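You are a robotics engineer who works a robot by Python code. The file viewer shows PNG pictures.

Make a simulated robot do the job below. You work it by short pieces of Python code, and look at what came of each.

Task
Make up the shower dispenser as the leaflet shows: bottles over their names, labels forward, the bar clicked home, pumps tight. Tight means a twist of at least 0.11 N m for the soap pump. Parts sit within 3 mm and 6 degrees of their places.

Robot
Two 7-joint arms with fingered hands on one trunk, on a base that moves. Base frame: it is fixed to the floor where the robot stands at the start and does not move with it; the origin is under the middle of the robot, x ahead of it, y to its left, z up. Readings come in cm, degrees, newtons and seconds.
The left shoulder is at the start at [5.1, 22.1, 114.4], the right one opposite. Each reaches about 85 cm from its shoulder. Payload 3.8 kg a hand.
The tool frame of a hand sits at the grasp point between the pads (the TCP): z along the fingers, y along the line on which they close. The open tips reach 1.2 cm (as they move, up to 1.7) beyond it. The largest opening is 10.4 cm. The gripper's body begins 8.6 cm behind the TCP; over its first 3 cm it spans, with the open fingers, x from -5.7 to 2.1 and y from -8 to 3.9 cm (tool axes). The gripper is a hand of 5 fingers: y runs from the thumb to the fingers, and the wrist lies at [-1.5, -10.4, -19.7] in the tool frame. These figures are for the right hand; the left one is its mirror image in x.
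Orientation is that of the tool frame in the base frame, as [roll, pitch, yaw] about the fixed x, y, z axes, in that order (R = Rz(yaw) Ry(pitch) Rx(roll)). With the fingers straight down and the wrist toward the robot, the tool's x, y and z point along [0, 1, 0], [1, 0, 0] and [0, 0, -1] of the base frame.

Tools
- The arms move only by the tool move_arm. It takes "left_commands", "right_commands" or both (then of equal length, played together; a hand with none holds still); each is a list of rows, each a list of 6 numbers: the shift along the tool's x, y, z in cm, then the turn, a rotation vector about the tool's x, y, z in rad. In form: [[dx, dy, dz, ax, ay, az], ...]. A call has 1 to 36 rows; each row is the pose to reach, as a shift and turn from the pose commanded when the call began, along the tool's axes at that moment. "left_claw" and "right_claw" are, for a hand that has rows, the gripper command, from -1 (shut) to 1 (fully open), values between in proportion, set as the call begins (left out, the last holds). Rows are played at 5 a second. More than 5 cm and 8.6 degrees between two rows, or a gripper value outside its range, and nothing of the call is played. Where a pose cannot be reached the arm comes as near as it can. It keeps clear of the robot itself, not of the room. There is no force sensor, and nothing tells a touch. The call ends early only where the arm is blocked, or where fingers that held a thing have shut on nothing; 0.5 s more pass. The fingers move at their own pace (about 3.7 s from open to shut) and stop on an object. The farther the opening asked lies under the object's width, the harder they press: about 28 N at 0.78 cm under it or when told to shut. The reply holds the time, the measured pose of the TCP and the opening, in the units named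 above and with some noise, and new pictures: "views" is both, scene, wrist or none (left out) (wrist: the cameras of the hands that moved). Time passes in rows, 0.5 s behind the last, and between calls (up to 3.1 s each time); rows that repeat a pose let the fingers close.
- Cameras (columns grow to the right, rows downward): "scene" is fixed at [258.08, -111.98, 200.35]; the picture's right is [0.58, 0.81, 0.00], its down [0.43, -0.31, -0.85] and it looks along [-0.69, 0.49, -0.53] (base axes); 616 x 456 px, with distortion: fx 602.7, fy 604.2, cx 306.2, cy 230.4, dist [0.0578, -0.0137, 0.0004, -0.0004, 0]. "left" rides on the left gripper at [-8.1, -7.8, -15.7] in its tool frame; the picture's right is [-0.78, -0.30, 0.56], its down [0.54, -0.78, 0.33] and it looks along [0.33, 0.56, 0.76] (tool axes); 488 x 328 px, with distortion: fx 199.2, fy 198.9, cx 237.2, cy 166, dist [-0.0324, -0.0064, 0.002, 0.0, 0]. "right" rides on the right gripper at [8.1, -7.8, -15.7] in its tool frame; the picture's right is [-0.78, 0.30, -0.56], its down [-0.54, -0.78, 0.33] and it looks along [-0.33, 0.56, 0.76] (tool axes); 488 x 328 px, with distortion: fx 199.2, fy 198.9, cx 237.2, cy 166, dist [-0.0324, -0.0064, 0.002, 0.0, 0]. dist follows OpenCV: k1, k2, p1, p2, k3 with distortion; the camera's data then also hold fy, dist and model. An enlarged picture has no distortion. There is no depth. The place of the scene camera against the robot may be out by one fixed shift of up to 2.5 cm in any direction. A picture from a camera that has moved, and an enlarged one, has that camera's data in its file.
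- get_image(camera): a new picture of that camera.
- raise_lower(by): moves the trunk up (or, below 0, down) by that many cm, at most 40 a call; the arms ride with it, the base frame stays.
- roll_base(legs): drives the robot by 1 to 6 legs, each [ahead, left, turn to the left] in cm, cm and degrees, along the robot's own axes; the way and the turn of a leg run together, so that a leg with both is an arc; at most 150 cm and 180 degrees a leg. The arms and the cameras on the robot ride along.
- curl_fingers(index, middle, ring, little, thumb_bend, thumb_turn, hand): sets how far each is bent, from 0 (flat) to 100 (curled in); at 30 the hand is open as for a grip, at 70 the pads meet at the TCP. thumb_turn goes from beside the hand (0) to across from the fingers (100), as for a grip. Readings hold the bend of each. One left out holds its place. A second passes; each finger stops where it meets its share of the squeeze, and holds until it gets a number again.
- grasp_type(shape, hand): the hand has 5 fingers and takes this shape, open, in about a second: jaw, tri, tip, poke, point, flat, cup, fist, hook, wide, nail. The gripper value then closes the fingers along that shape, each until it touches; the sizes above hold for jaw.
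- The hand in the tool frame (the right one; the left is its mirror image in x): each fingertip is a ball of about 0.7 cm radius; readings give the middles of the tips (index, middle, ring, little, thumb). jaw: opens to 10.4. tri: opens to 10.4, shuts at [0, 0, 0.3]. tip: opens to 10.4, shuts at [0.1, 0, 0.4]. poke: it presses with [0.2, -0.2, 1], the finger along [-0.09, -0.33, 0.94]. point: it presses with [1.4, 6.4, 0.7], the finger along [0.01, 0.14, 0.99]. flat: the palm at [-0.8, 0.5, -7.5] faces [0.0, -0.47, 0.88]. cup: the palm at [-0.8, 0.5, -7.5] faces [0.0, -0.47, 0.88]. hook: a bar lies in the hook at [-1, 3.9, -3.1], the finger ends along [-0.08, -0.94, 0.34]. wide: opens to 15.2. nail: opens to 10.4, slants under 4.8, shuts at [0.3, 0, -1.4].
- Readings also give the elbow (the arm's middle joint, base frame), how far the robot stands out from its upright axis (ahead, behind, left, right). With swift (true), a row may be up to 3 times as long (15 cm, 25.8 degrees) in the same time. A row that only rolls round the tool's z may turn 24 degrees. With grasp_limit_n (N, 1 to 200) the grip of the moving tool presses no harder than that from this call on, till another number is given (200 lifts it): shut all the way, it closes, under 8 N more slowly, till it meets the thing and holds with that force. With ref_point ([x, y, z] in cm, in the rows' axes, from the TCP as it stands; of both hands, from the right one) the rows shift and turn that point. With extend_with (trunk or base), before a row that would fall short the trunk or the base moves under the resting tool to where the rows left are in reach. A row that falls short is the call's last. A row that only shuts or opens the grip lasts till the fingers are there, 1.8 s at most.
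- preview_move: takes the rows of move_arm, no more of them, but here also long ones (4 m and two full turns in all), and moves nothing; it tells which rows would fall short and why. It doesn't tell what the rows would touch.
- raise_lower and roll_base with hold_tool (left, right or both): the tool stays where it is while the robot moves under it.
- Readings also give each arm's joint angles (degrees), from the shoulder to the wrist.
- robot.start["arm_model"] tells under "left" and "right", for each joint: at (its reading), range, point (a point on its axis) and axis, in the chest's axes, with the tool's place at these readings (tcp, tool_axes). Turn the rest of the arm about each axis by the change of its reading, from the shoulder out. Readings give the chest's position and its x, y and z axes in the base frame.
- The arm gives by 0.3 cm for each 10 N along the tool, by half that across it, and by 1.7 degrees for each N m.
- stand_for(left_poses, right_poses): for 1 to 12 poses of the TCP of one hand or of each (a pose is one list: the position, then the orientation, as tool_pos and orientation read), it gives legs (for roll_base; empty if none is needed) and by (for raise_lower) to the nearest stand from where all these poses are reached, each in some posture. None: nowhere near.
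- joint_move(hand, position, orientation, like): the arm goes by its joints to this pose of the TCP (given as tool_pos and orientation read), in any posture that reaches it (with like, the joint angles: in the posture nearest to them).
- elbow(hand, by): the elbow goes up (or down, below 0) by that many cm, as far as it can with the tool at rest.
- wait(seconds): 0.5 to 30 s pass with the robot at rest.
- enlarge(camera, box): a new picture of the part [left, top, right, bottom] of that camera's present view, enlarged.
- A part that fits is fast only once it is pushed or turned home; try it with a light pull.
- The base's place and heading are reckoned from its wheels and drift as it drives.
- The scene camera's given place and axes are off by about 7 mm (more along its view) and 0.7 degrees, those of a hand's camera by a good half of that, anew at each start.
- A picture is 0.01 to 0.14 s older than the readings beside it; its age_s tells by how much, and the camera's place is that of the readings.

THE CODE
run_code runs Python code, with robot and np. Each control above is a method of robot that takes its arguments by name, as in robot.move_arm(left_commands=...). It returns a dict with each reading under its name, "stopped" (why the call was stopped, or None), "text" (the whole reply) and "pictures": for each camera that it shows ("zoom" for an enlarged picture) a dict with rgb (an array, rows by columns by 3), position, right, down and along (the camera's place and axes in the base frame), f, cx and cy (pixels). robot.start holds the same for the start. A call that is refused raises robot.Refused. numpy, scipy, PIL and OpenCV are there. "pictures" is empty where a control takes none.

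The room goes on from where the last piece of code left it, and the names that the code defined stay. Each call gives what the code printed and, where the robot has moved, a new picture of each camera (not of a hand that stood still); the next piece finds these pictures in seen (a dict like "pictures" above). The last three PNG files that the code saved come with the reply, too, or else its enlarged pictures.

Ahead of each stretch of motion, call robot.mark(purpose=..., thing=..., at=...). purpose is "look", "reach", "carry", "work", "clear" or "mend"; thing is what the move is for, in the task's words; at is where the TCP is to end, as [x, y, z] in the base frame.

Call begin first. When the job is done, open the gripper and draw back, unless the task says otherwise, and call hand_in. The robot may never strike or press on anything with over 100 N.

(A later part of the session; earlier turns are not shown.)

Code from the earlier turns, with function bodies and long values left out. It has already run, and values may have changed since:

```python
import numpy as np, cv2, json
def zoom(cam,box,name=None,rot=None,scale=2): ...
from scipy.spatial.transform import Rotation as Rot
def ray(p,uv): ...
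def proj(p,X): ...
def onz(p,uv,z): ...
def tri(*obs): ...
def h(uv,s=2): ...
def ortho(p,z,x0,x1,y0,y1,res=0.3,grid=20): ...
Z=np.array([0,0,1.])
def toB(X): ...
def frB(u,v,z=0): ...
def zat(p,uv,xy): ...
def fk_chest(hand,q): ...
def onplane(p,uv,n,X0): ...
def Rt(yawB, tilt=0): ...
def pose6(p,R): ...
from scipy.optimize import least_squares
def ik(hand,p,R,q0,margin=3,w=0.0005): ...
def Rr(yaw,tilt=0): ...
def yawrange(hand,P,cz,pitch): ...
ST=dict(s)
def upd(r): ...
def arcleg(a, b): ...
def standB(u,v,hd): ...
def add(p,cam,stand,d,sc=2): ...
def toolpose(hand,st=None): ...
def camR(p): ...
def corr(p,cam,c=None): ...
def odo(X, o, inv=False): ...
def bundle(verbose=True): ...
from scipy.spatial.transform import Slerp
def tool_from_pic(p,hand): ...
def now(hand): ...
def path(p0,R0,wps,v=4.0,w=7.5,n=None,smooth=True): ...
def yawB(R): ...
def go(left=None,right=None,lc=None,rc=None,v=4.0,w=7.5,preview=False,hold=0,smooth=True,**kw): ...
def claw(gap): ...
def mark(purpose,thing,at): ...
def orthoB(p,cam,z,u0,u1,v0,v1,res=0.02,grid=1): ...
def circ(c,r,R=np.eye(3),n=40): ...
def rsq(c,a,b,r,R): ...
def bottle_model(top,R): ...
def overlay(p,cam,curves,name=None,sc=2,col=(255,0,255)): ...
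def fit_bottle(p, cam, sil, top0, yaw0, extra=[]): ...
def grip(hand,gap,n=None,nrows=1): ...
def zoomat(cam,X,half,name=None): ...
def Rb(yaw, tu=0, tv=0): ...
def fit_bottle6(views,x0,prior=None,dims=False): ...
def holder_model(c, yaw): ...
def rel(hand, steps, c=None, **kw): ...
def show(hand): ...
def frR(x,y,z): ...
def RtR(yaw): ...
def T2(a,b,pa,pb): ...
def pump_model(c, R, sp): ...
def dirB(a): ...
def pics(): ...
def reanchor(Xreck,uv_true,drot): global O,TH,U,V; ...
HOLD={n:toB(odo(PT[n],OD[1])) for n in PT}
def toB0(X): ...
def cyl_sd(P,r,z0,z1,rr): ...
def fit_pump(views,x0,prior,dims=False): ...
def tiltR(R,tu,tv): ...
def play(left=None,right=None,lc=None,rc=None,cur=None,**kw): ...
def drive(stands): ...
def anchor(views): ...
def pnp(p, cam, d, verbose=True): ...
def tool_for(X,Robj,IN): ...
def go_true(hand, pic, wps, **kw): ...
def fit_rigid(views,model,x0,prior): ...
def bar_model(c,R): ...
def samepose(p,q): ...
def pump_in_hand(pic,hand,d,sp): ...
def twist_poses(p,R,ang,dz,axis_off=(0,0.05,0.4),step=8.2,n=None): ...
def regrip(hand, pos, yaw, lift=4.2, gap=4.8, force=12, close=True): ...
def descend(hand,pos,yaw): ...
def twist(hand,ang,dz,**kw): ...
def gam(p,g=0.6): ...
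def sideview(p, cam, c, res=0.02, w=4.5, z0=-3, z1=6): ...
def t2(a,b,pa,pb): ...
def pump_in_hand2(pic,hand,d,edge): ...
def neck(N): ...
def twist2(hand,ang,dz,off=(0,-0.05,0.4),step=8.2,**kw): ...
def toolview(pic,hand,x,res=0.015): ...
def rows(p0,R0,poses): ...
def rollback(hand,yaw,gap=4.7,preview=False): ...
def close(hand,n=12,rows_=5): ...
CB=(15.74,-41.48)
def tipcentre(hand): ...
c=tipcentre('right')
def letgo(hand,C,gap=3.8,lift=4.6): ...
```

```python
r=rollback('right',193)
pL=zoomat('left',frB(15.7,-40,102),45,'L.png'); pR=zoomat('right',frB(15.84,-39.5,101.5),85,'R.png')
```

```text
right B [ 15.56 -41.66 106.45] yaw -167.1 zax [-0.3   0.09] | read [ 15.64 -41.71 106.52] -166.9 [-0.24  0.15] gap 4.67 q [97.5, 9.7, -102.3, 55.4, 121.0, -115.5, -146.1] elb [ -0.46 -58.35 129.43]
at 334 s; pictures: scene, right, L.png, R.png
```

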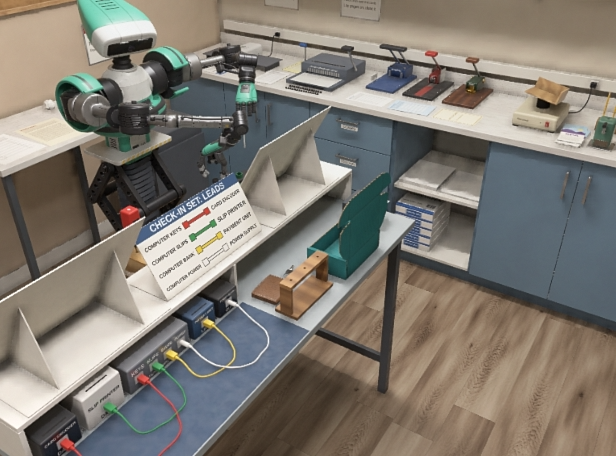

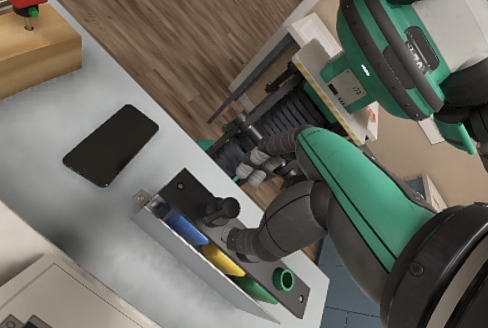

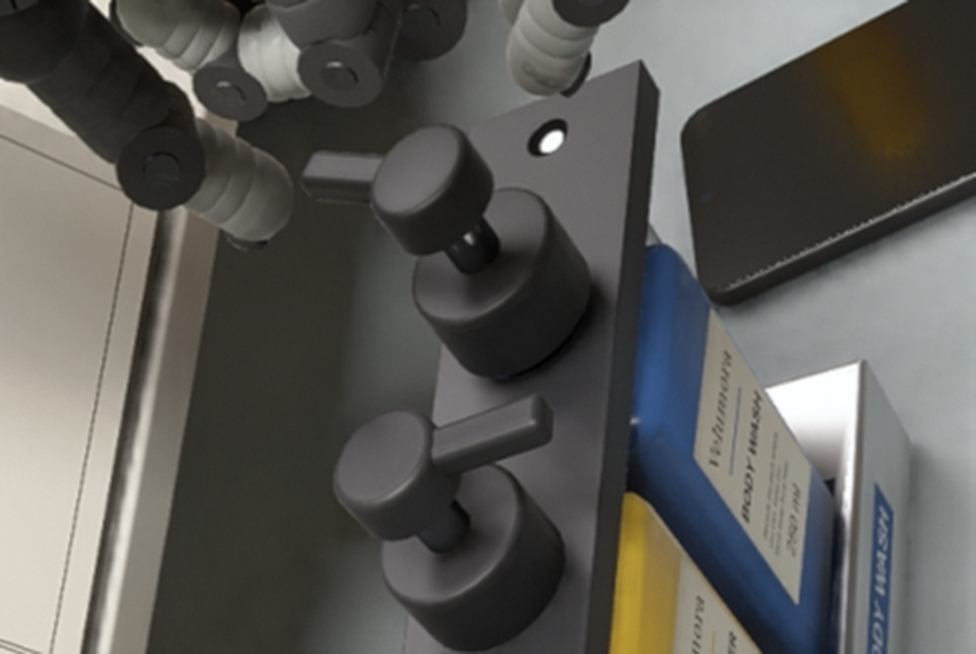

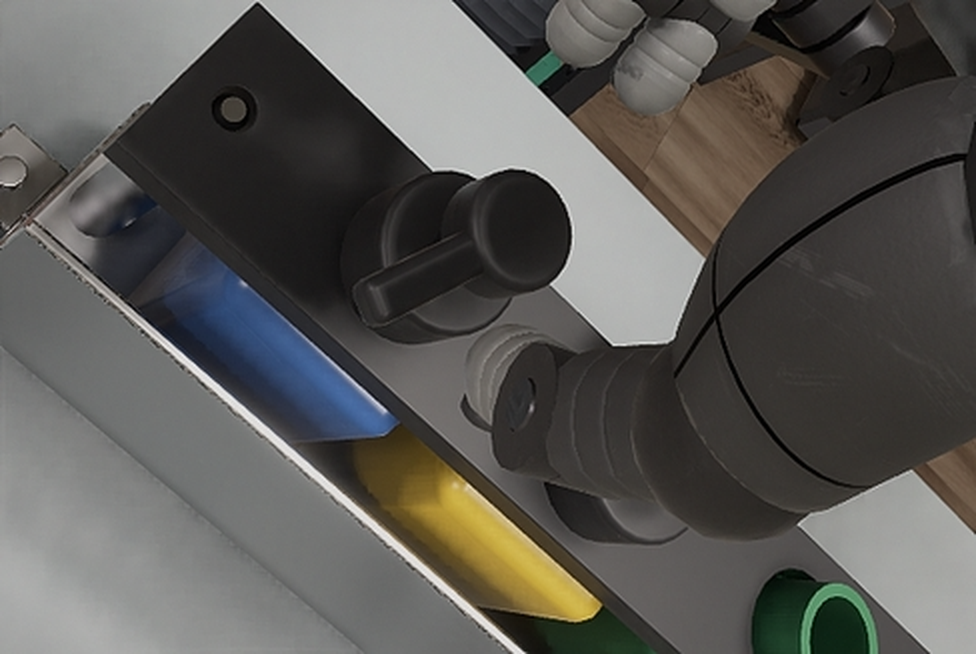

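```python
qL2=pnp(pL,'left',dict(pinR=(550,141),yH=(383,457)))
p,R=tool_from_pic(pR,'right')
for x in (-4.5,-5.0):
    for nm,px in (('PIP',(342,70)),('DIP',(232,92))):
        X=onplane(corr(qL2,'left'),h(px),R[:,0],p+x*R[:,0]); print(nm,R.T@(X-p))
print('head in tool after descent',R.T@(frB(*HOLD['yH'])-frB(*CB,101.9)))
a=toB(onz(corr(pR,'right'),h((378,328)),104.6))-toB(onz(corr(pR,'right'),h((478,274)),104.6)); print('spout',np.degrees(np.arctan2(a[1],a[0])))
print(toB(onz(corr(qL2,'left'),h((417,170)),104.8)), R.T@(onz(corr(pR,'right'),h((525,230)),104.8)-p))
```

```text
pnp left shift [-0.03  0.04 -0.02] [ 0.12  0.1  -0.15] rms 0.009232938137642192 tcp [  8.03 -13.99 114.84] -60.34198197986858
PIP [-4.5   1.27 -4.12]
DIP [-4.5  -0.33 -4.85]
PIP [-5.    1.44 -4.46]
DIP [-5.   -0.13 -5.18]
head in tool after descent [-5.98 -1.58 -2.64]
spout -26.574893126809027
[ 15.75 -41.61 104.8 ] [-0.46 -0.09  1.65]
at 334 s; pictures: none, as the robot has not moved
```

```python
mark('work','soap pump',frB(*CB,101.95))
descend('right',frB(15.72,-41.48,101.92),193)
close('right')
pL=zoomat('left',frB(15.7,-40,102),45,'L.png'); pR=zoomat('right',frB(15.84,-39.5,101.5),85,'R.png'); print(tipcentre('right'))
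```

```text
right joints allow a turn about the tool's z of [140.0, -30.0]
right B [ 15.8  -41.45 101.97] yaw -166.7 zax [0.13 0.2 ] | read [ 15.78 -41.41 102.05] -166.7 [0.15 0.24] gap 4.67 q [94.4, 8.5, -105.1, 54.1, 119.5, -111.3, -148.3] elb [ -0.13 -57.56 127.32]
right B [ 15.83 -41.46 101.94] yaw -166.8 zax [0.18 0.22] | read [ 15.8  -41.42 102.03] -166.7 [0.25 0.26] gap 2.43 q [94.4, 8.5, -105.1, 54.0, 119.4, -111.2, -148.3] elb [ -0.13 -57.56 127.32]
[[0.9, 1.7, 0.42], [-0.76, 1.84, 0.35], [-2.52, -0.57, -6.36], [-3.52, -0.73, -6.92], [0.0, -2.17, 0.27]]
[-0.05 -0.1 ]
at 337 s; pictures: scene, right, L.png, R.png
```

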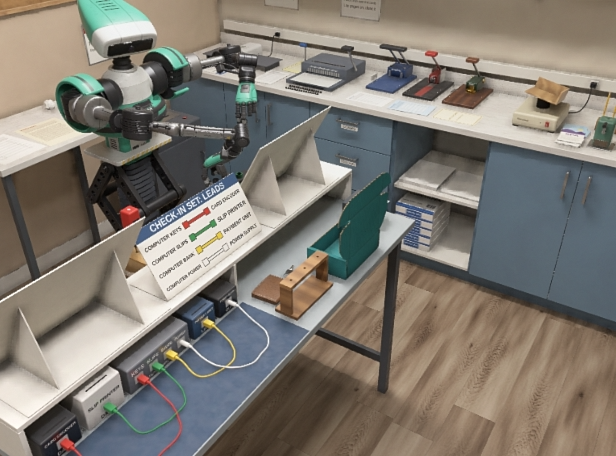

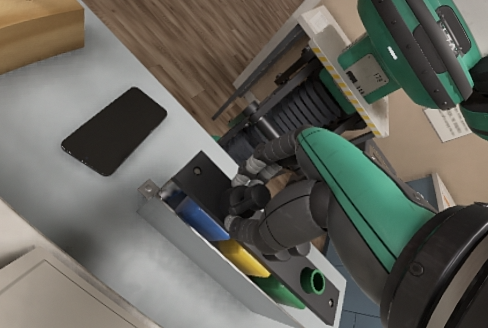

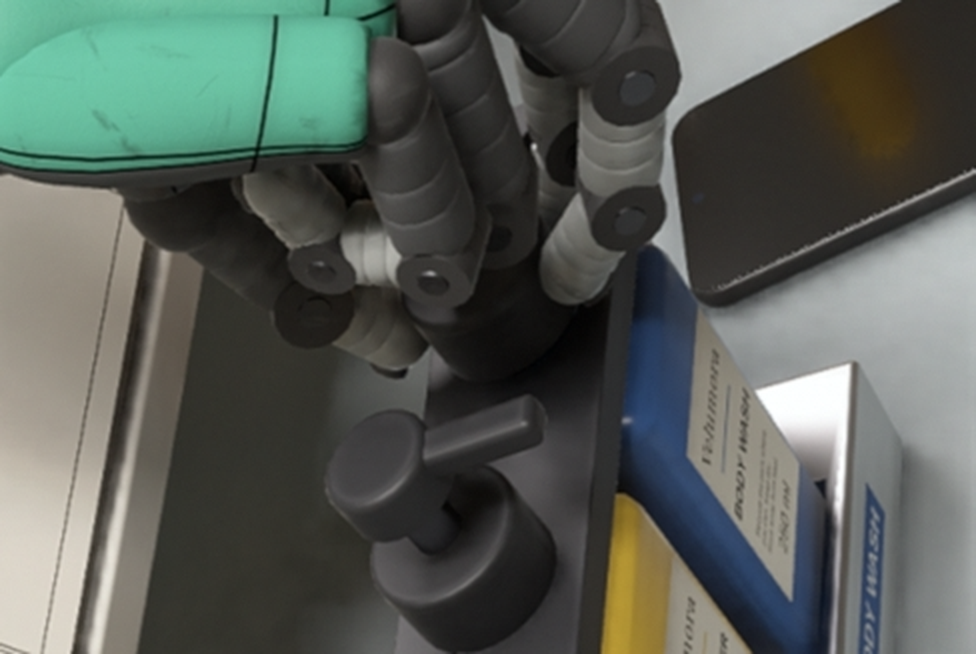

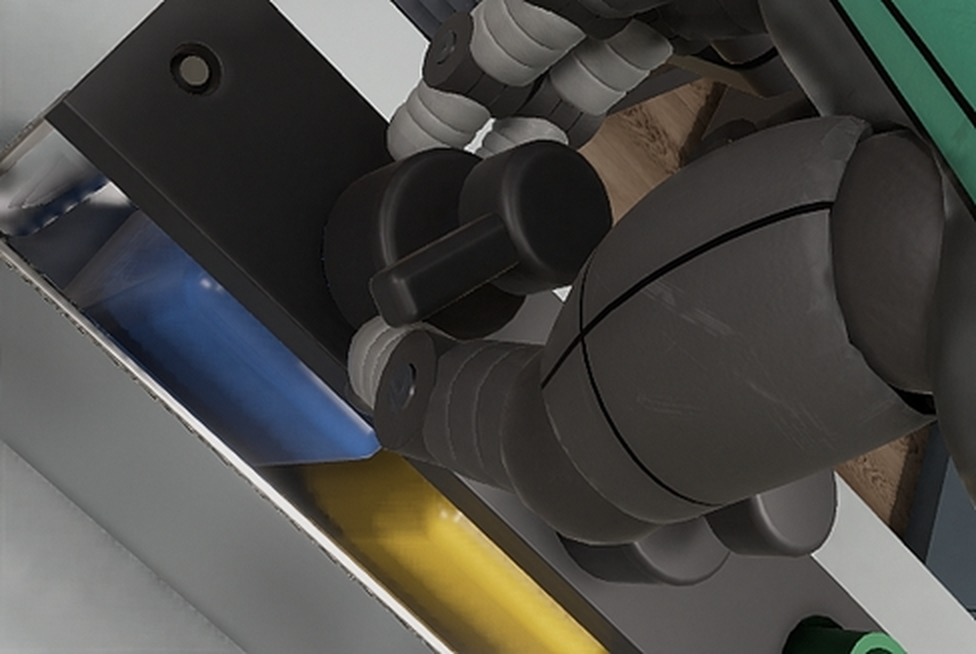

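```python
qL2=pnp(pL,'left',dict(yH=(376,456)))
p,R=tool_from_pic(pR,'right')
for nm,px,x in (('PIP',(637,90),-1.7),('PIPback',(682,70),-1.7),('DIP',(628,220),-1.6),('tip',(572,272),-0.76)):
    X=onplane(corr(qL2,'left'),h(px),R[:,0],p+x*R[:,0]); print(nm,R.T@(X-p))
```

```text
pnp left shift [-0.05  0.05 -0.07] [ 0.03  0.03 -0.01] rms 0.000992809908927061 tcp [  8.04 -13.98 114.8 ] -60.20068835694315
PIP [-1.7   4.67 -3.26]
PIPback [-1.7   5.47 -3.14]
DIP [-1.6   3.36 -0.73]
tip [-0.76  1.75  0.47]
at 337 s; pictures: none, as the robot has not moved
```

```python
def twist3(hand,ang,dz,tilt=0,over=55,step=8.2,off=None,**kw):
    p,R=now(hand); cc=tipcentre(hand) if off is None else off; off=np.array([cc[0],cc[1],0.35]); c=p+R@off
    n=int(np.ceil(abs(ang)/step))+1; wt=np.ones(n)
    if n>=3: wt[0]=wt[-1]=0.5
    ps=[]
    for t in np.cumsum(wt)/wt.sum():
        Rn=Rot.from_euler('z',ang*t,degrees=True).as_matrix()@R@Rot.from_euler('x',tilt*min(1,abs(ang*t)/over),degrees=True).as_matrix()
        ps.append((c+dz*t*Z-Rn@off,Rn))
    pv=robot.preview_move(**{hand+'_commands':rows(p,R,ps)})
    if 'every row' not in pv['text']: print(pv['text']); return
    mark('work','soap pump',ps[-1][0])
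    r=upd(robot.move_arm(**{hand+'_commands':rows(p,R,ps)},**kw)); show(hand); print(ST[hand+'_fingertips'],ST['time_s']); return r
r=twist3('right',-88,-0.03,tilt=-6)
pL=zoomat('left',frB(15.7,-40,102),45,'L.png'); pR=zoomat('right',frB(15.84,-39.5,101.5),85,'R.png')
```

```text
right B [ 15.7  -41.41 102.02] yaw 105.1 zax [-1.69  5.38] | read [ 15.77 -41.38 102.  ] 105.2 [-1.49  5.49] gap 2.46 q [92.5, 39.6, -100.9, 83.5, 133.6, -64.0, -76.5] elb [ -5.21 -72.48 126.65]
[[0.9, 1.7, 0.42], [-0.88, 1.83, 0.35], [-2.45, -0.47, -6.48], [-3.69, -0.67, -7.11], [-0.05, -2.1, 0.31]] 340.2
at 340 s; pictures: scene, right, L.png, R.png
```

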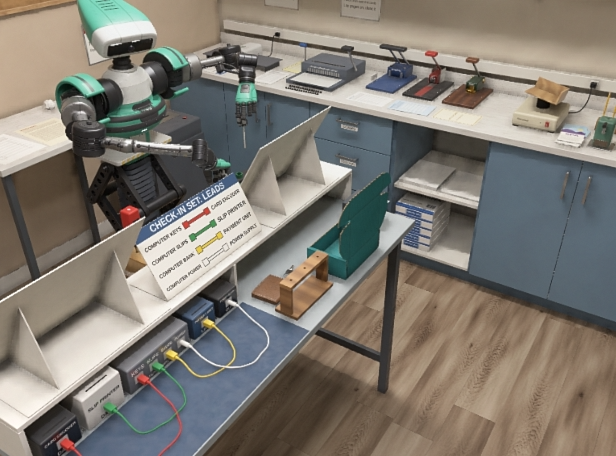

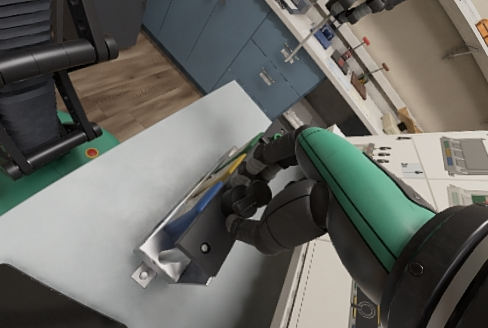

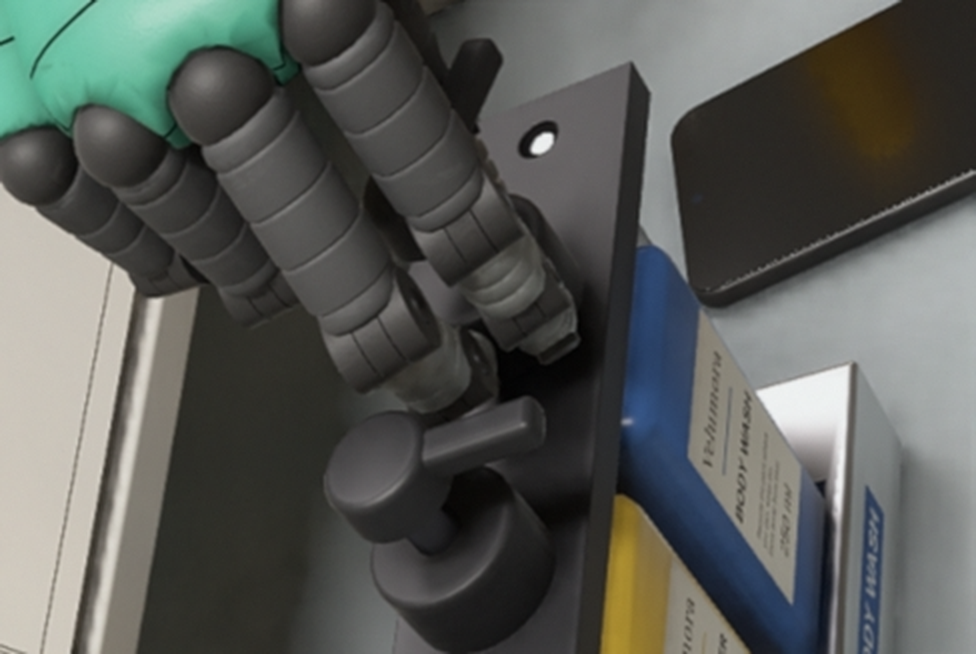

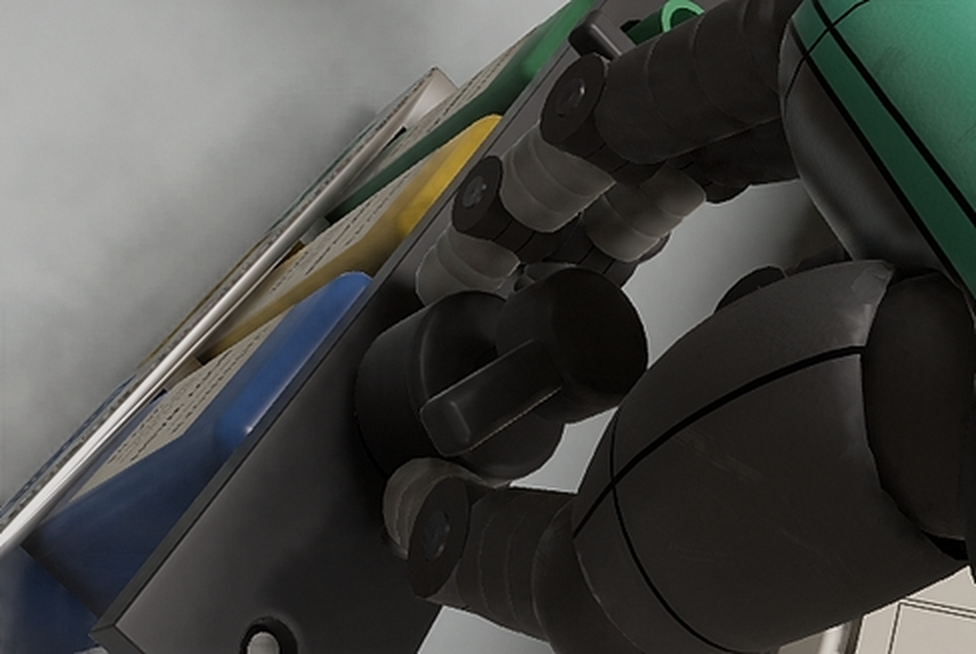

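```python
r=twist3('right',-212,-0.28)
pL=zoomat('left',frB(15.7,-40,102),45,'L.png'); pR=zoomat('right',frB(15.84,-39.5,101.5),85,'R.png')
```

```text
right B [ 15.93 -41.36 101.69] yaw -107.0 zax [-1.02 -5.19] | read [ 15.99 -41.44 101.83] -107.0 [-0.94 -5.14] gap 2.41 q [101.9, 2.3, -116.4, 68.8, 99.6, -111.1, 166.7] elb [ -0.37 -54.83 130.61]
[[0.79, 1.72, 0.38], [-0.88, 1.69, 0.22], [-2.45, -0.47, -6.48], [-3.69, -0.67, -7.11], [-0.01, -2.24, 0.3]] 346.0
at 346 s; pictures: scene, right, L.png, R.png
```

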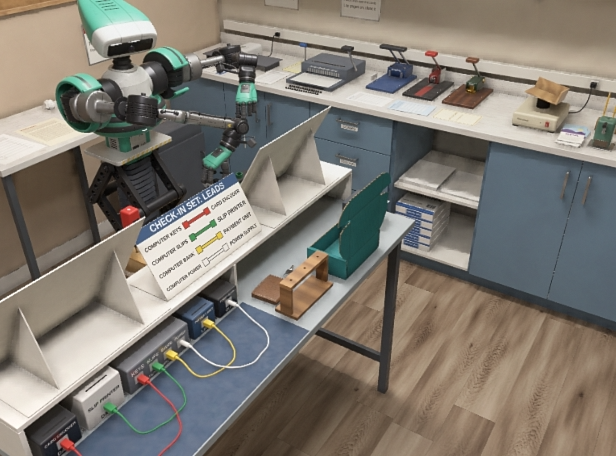

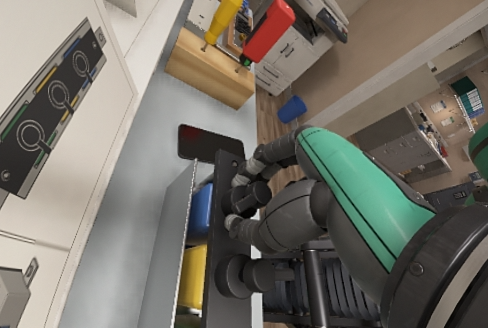

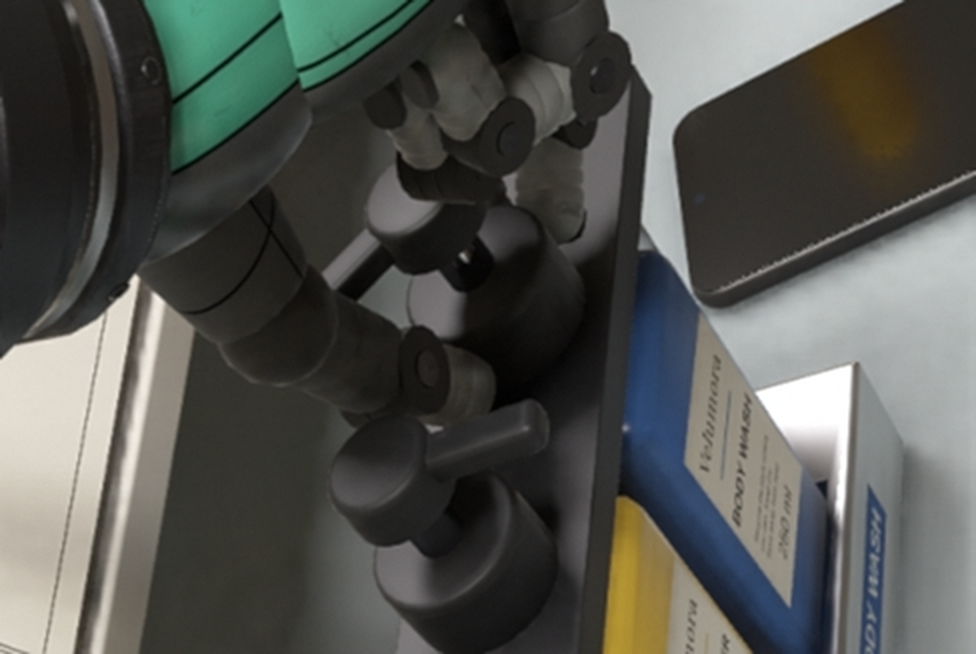

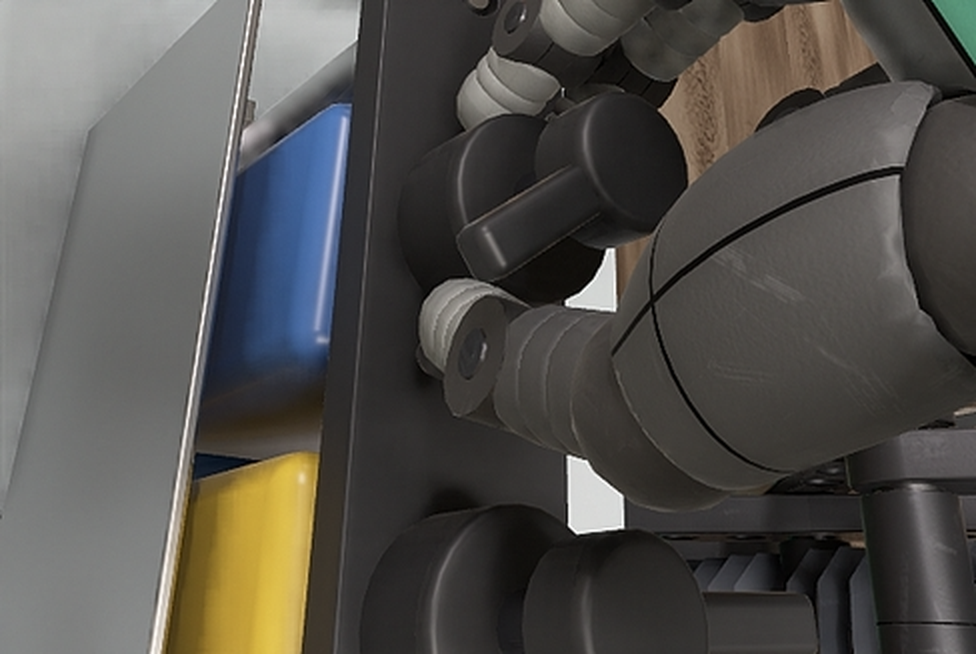

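```python
def letgo(hand,C,gap=3.8,lift=4.6):
    p,R=now(hand); y0=yawB(R); c=frB(C[0],C[1],p[2]); R1=Rt(y0); Rm=Slerp([0,1],Rot.from_matrix([R,R1]))(0.6).as_matrix()
    return play(**{hand:[(p,Rm),((p+c)/2,R1),(c,R1),(c+0.7*Z,R1),(c+2.5*Z,R1),(c+lift*Z,R1)],hand[0]+'c':claw(gap)})
def descend2(hand,C,z,yaw,tilt=0):
    p,R=now(hand); off=np.array([0,-0.05,0.35]); ps=[]
    for t,k in ((0.2,0.5),(0.55,0.9),(0.87,1),(1.0,1)):
        Rn=Rt(yaw,tilt*k); ps.append((frB(C[0],C[1],p[2]+(z-p[2])*t-0.35)-Rn@off,Rn))
    return play(**{hand:ps})
mark('work','soap pump',frB(*CB,101.75))
r=letgo('right',(15.8,-41.55),lift=4.7)
if not r['stopped']: r=rollback('right',165)
pL=zoomat('left',frB(15.7,-40,102),45,'L.png'); pR=zoomat('right',frB(15.84,-39.5,101.5),85,'R.png')
```

```text
right joints allow a turn about the tool's z of [10.0, -330.0]
right B [ 15.67 -41.69 106.5 ] yaw -107.0 zax [-0.11 -0.33] | read [ 15.62 -41.68 106.71] -107.0 [-0.12 -0.38] gap 3.77 q [110.1, 7.0, -116.0, 75.3, 105.6, -109.3, 166.1] elb [ -1.01 -57.06 134.89]
right B [ 15.94 -41.55 106.34] yaw 165.1 zax [-0.14 -0.06] | read [ 15.9  -41.61 106.48] 165.0 [-0.03 -0.1 ] gap 4.52 q [93.6, 16.4, -94.5, 57.6, 124.5, -108.1, -120.8] elb [ -0.35 -61.45 127.52]
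at 351 s; pictures: scene, right, L.png, R.png
```

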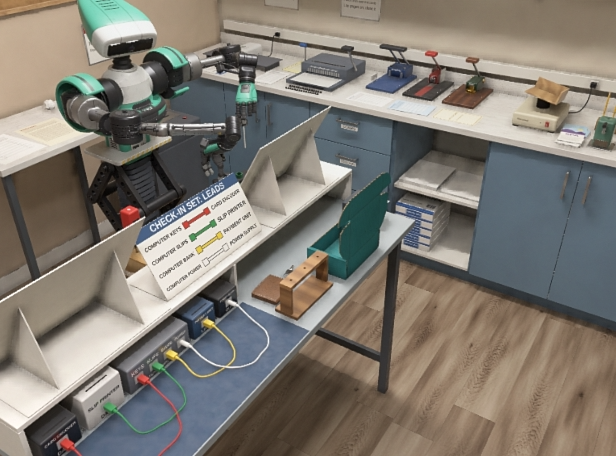

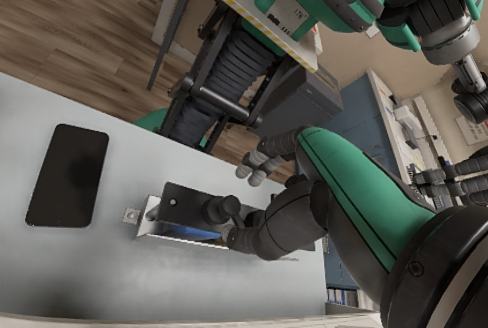

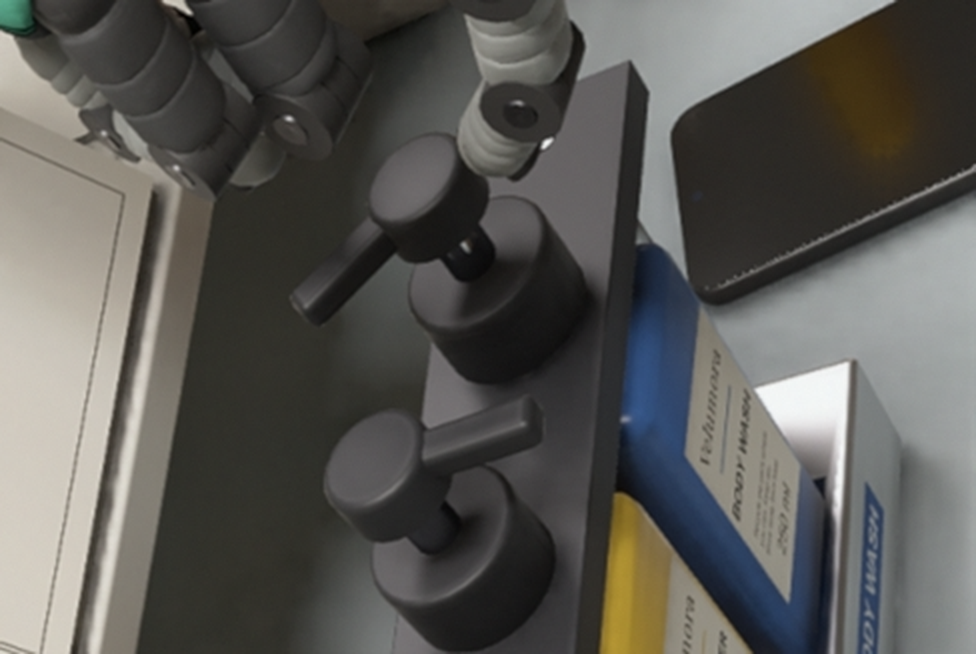

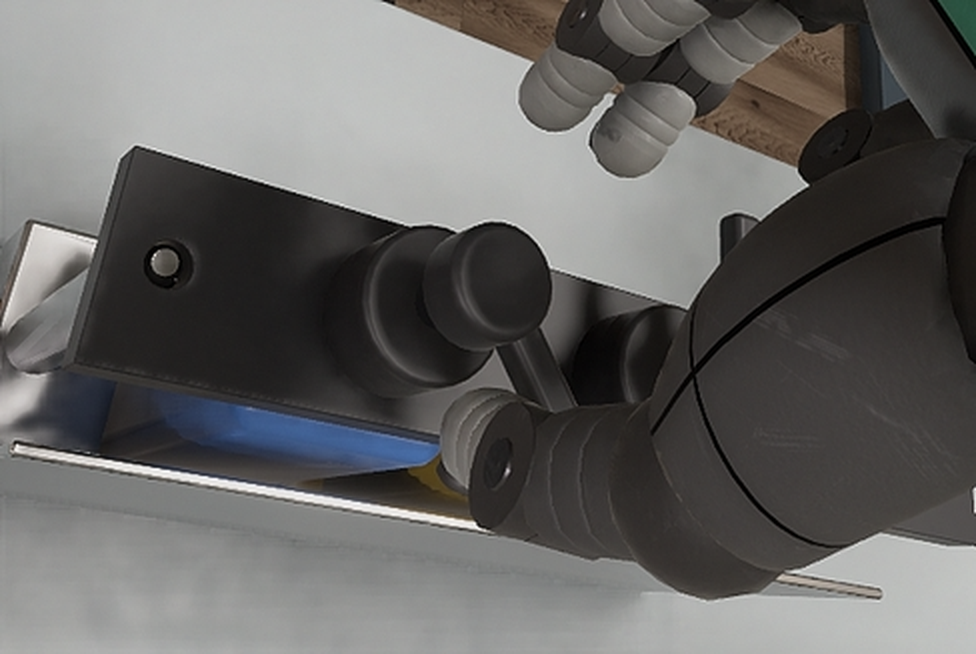

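```python
def spoutdir(pic,cam,a,b,z=104.3):
    d=toB(onz(corr(pic,cam),h(b),z))-toB(onz(corr(pic,cam),h(a),z)); return np.degrees(np.arctan2(d[1],d[0]))
print(spoutdir(pL,'left',(368,217),(292,293)),spoutdir(pR,'right',(541,333),(575,404)),'yellow',spoutdir(pL,'left',(427,430),(526,395)))
descend2('right',(15.72,-41.48),101.72,165,-7)
close('right')
pL=zoomat('left',frB(15.7,-40,102),45,'L.png'); pR=zoomat('right',frB(15.84,-39.5,101.5),85,'R.png'); print(tipcentre('right'))
```

```text
36.59897216297658 37.952739829453556 yellow -177.8392109187531
right joints allow a turn about the tool's z of [290.0, -40.0]
right B [ 15.59 -41.51 101.81] yaw 165.0 zax [-6.84  1.45] | read [ 15.68 -41.57 101.77] 164.9 [-6.7   1.59] gap 4.52 q [88.1, 10.9, -96.8, 45.7, 126.1, -110.8, -127.3] elb [ -0.17 -58.85 124.8 ]
right B [ 15.59 -41.49 101.74] yaw 165.0 zax [-6.63  1.5 ] | read [ 15.71 -41.55 101.77] 165.1 [-6.54  1.42] gap 2.41 q [88.2, 11.0, -96.8, 46.0, 126.1, -110.6, -127.2] elb [ -0.17 -58.85 124.8 ]
[[0.9, 1.67, 0.36], [-0.91, 1.94, 0.36], [-2.52, -0.59, -6.44], [-3.77, -0.63, -6.94], [-0.01, -2.08, 0.25]]
[-0.19 -0.02]
at 355 s; pictures: scene, right, L.png, R.png
```

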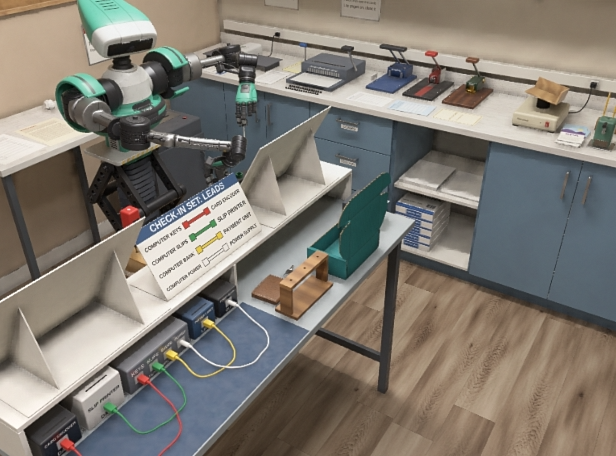

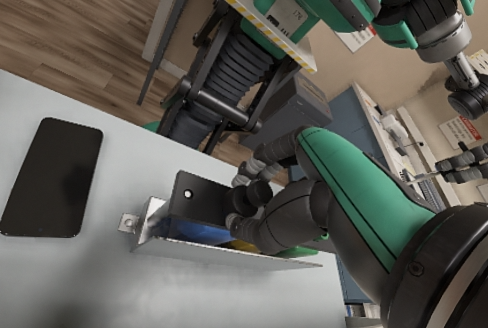

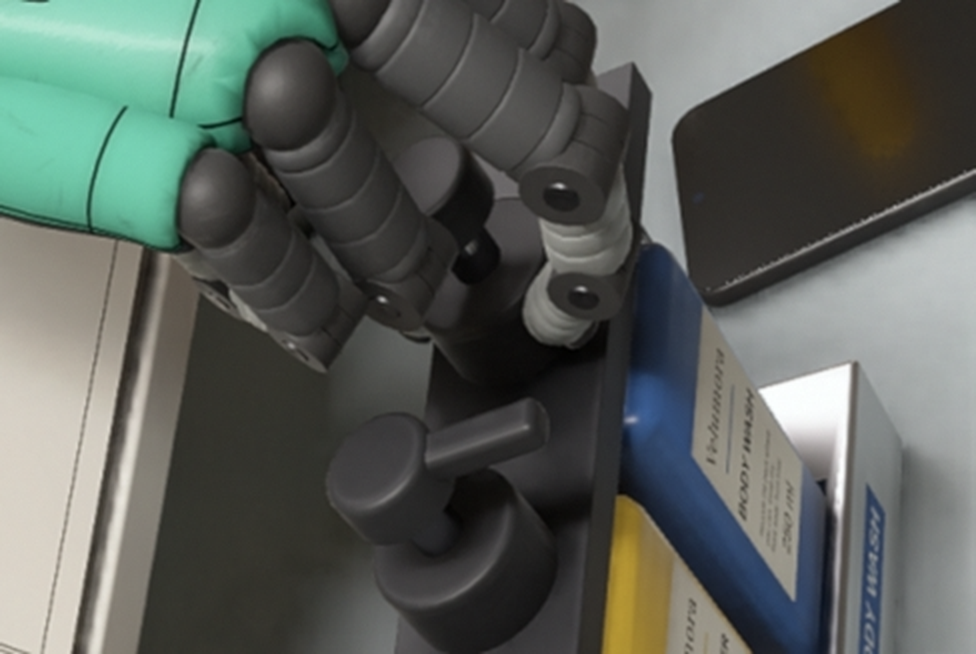

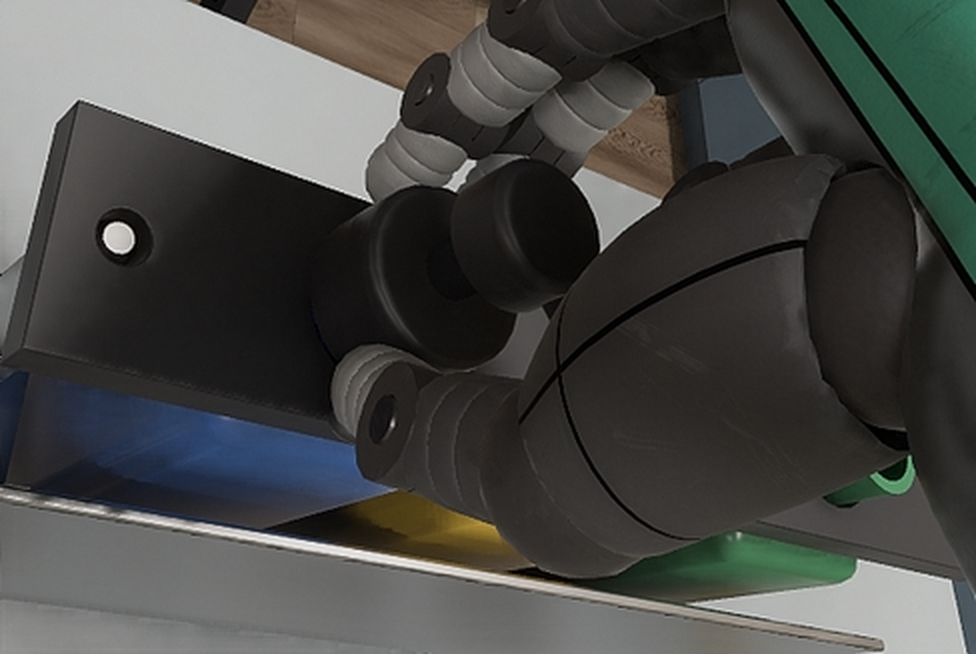

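```python
pRa=zoom('right',[200,160,290,220],'Ra.png')
r=twist3('right',-213,-0.14)
pL=zoomat('left',frB(15.7,-40,102),45,'L.png'); pRb=zoom('right',[200,160,290,220],'Rb.png')
```

```text
right B [ 15.6  -41.17 101.69] yaw -47.7 zax [ 4.35 -4.83] | read [ 15.79 -41.2  101.64] -47.6 [ 4.37 -4.79] gap 2.11 q [94.6, 21.6, -103.2, 104.9, 55.6, -105.9, 128.6] elb [ -1.15 -64.19 127.21]
[[0.9, 1.58, 0.44], [-0.89, 2.04, 0.43], [-2.53, -0.5, -6.49], [-3.63, -0.52, -7.13], [-0.8, -2.13, 0.19]] 360.4
at 360 s; pictures: scene, right, Ra.png, L.png, Rb.png
```

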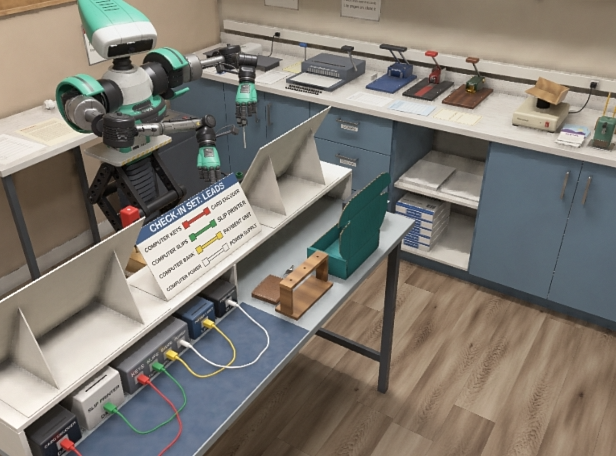

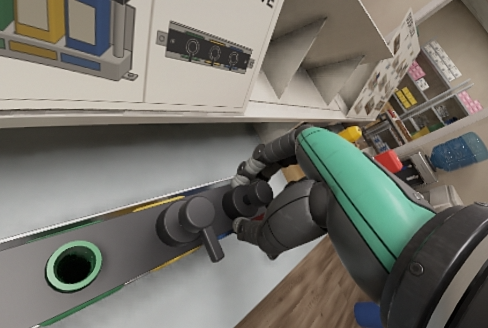

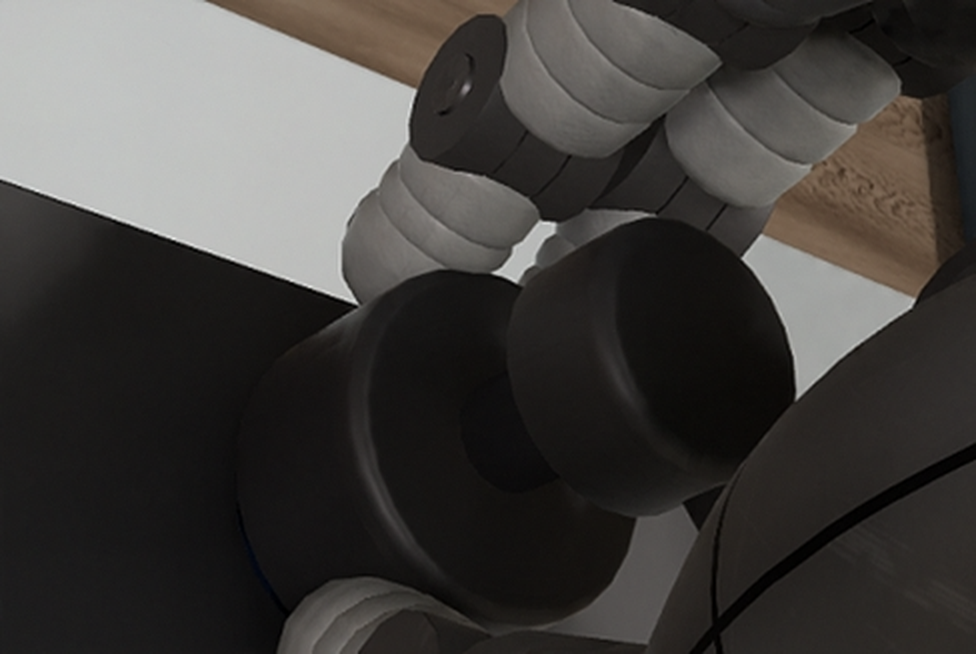

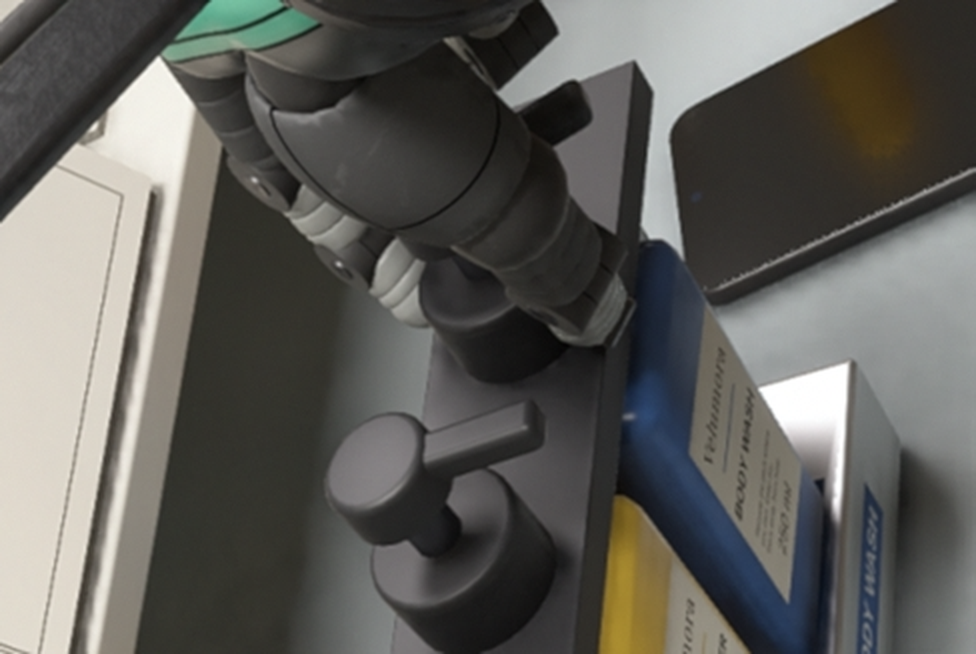

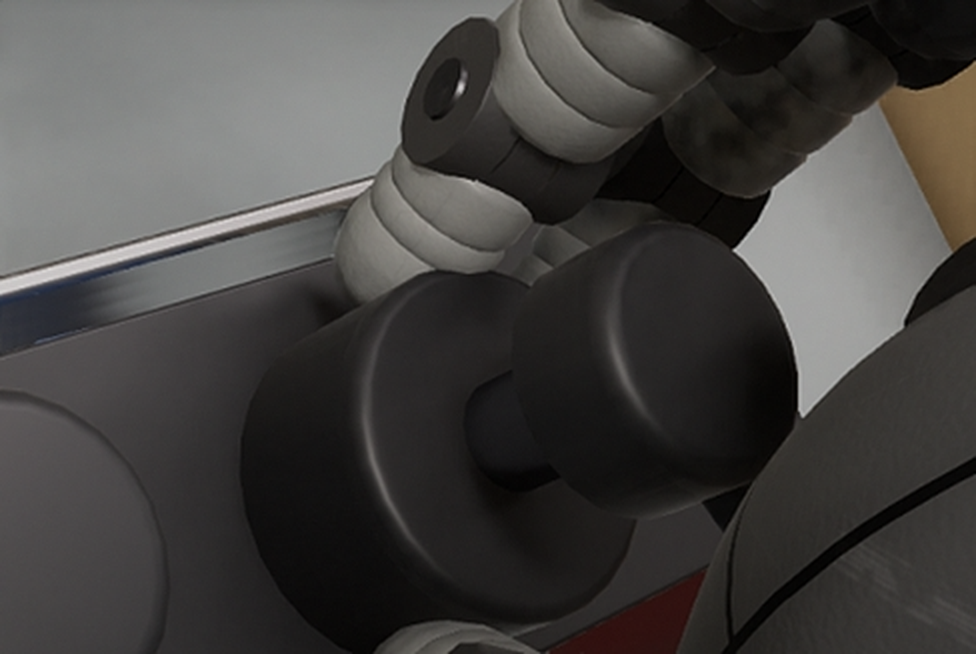

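```python
print('blue',spoutdir(pL,'left',(522,109),(570,82)),'yellow',spoutdir(pL,'left',(427,433),(525,400)))
pLa=pL
r=twist3('right',-16,0,step=4,off=(-0.1,-0.05),right_claw=-1.0,grasp_limit_n=17)
pL=zoomat('left',frB(15.7,-40,102),45,'L.png'); pRc=zoom('right',[200,160,290,240],'Rc.png')
```

```text
blue -169.3758041299648 yellow -178.8380344452149
right B [ 15.88 -41.13 101.77] yaw -63.8 zax [ 3.32 -5.74] | read [ 15.82 -41.13 101.75] -63.8 [ 3.27 -5.73] gap 2.07 q [98.6, 14.6, -108.0, 95.7, 68.1, -107.9, 141.7] elb [ -0.55 -60.87 129.48]
[[0.8, 1.58, 0.45], [-0.97, 1.99, 0.39], [-2.53, -0.5, -6.49], [-3.63, -0.52, -7.13], [0.35, -1.97, 0.33]] 361.8
at 362 s; pictures: scene, right, L.png, Rc.png
```

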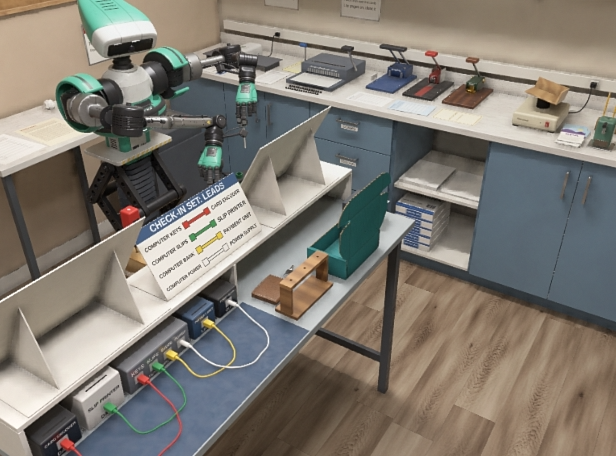

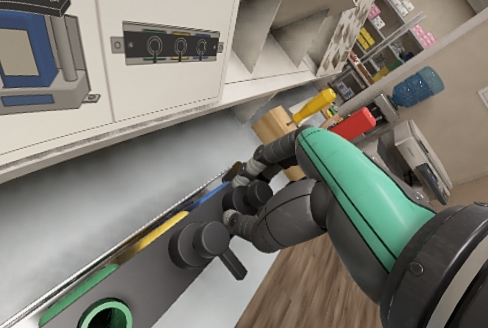

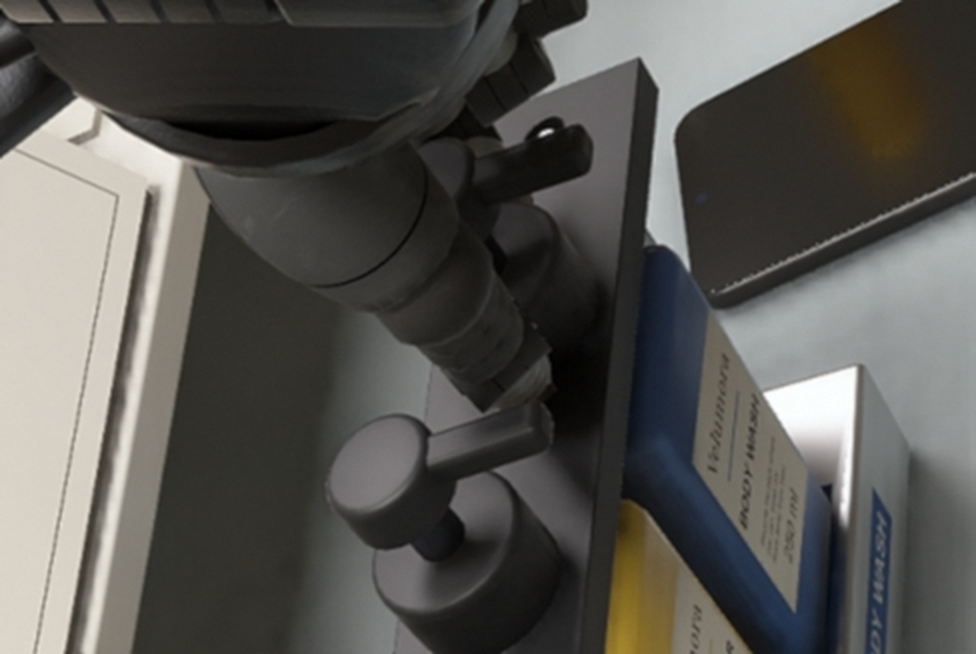

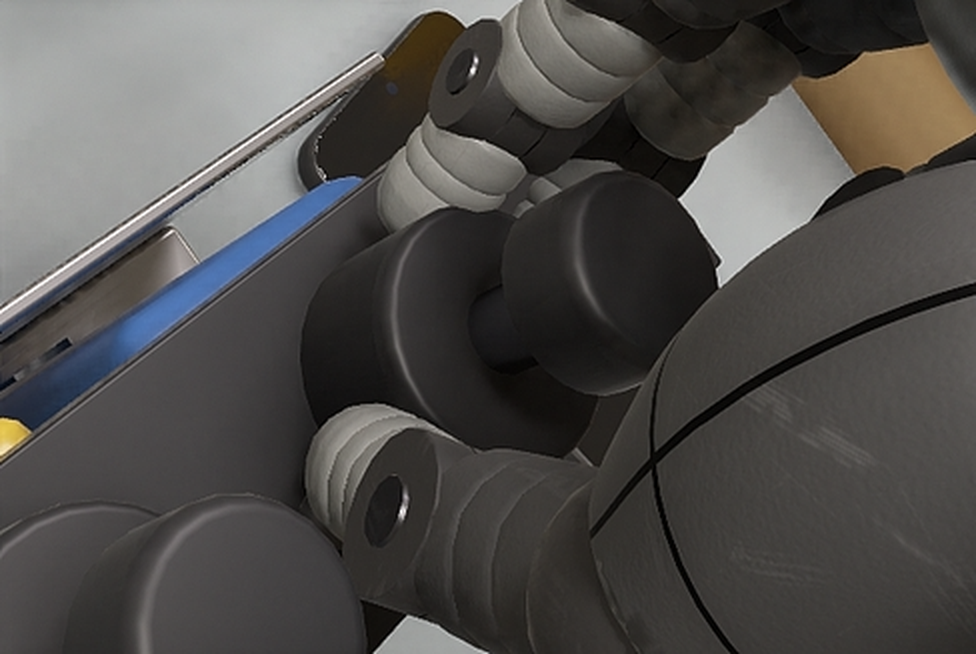

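```python
print('blue',spoutdir(pL,'left',(478,159),(580,124)),spoutdir(pL,'left',(497,204),(588,172)),'yellow',spoutdir(pL,'left',(430,436),(535,401)))
pLb=pL
r=twist3('right',-12,0,step=4,off=(-0.1,-0.05))
pL=zoomat('left',frB(15.7,-40,102),45,'L.png'); pRd=zoom('right',[200,160,290,240],'Rd.png')
```

```text
blue 176.3528065794415 177.97882626946722 yellow -179.0768376663876
right B [ 16.01 -41.09 101.69] yaw -75.5 zax [ 2.05 -5.86] | read [ 15.99 -41.09 101.74] -75.4 [ 2.05 -5.86] gap 2.07 q [98.9, 10.8, -109.4, 88.2, 75.6, -109.6, 149.2] elb [ -0.28 -58.85 129.8 ]
[[0.81, 1.56, 0.38], [-0.78, 2.04, 0.35], [-2.53, -0.5, -6.49], [-3.63, -0.52, -7.13], [-0.09, -2.05, 0.34]] 362.9
at 363 s; pictures: scene, right, L.png, Rd.png
```

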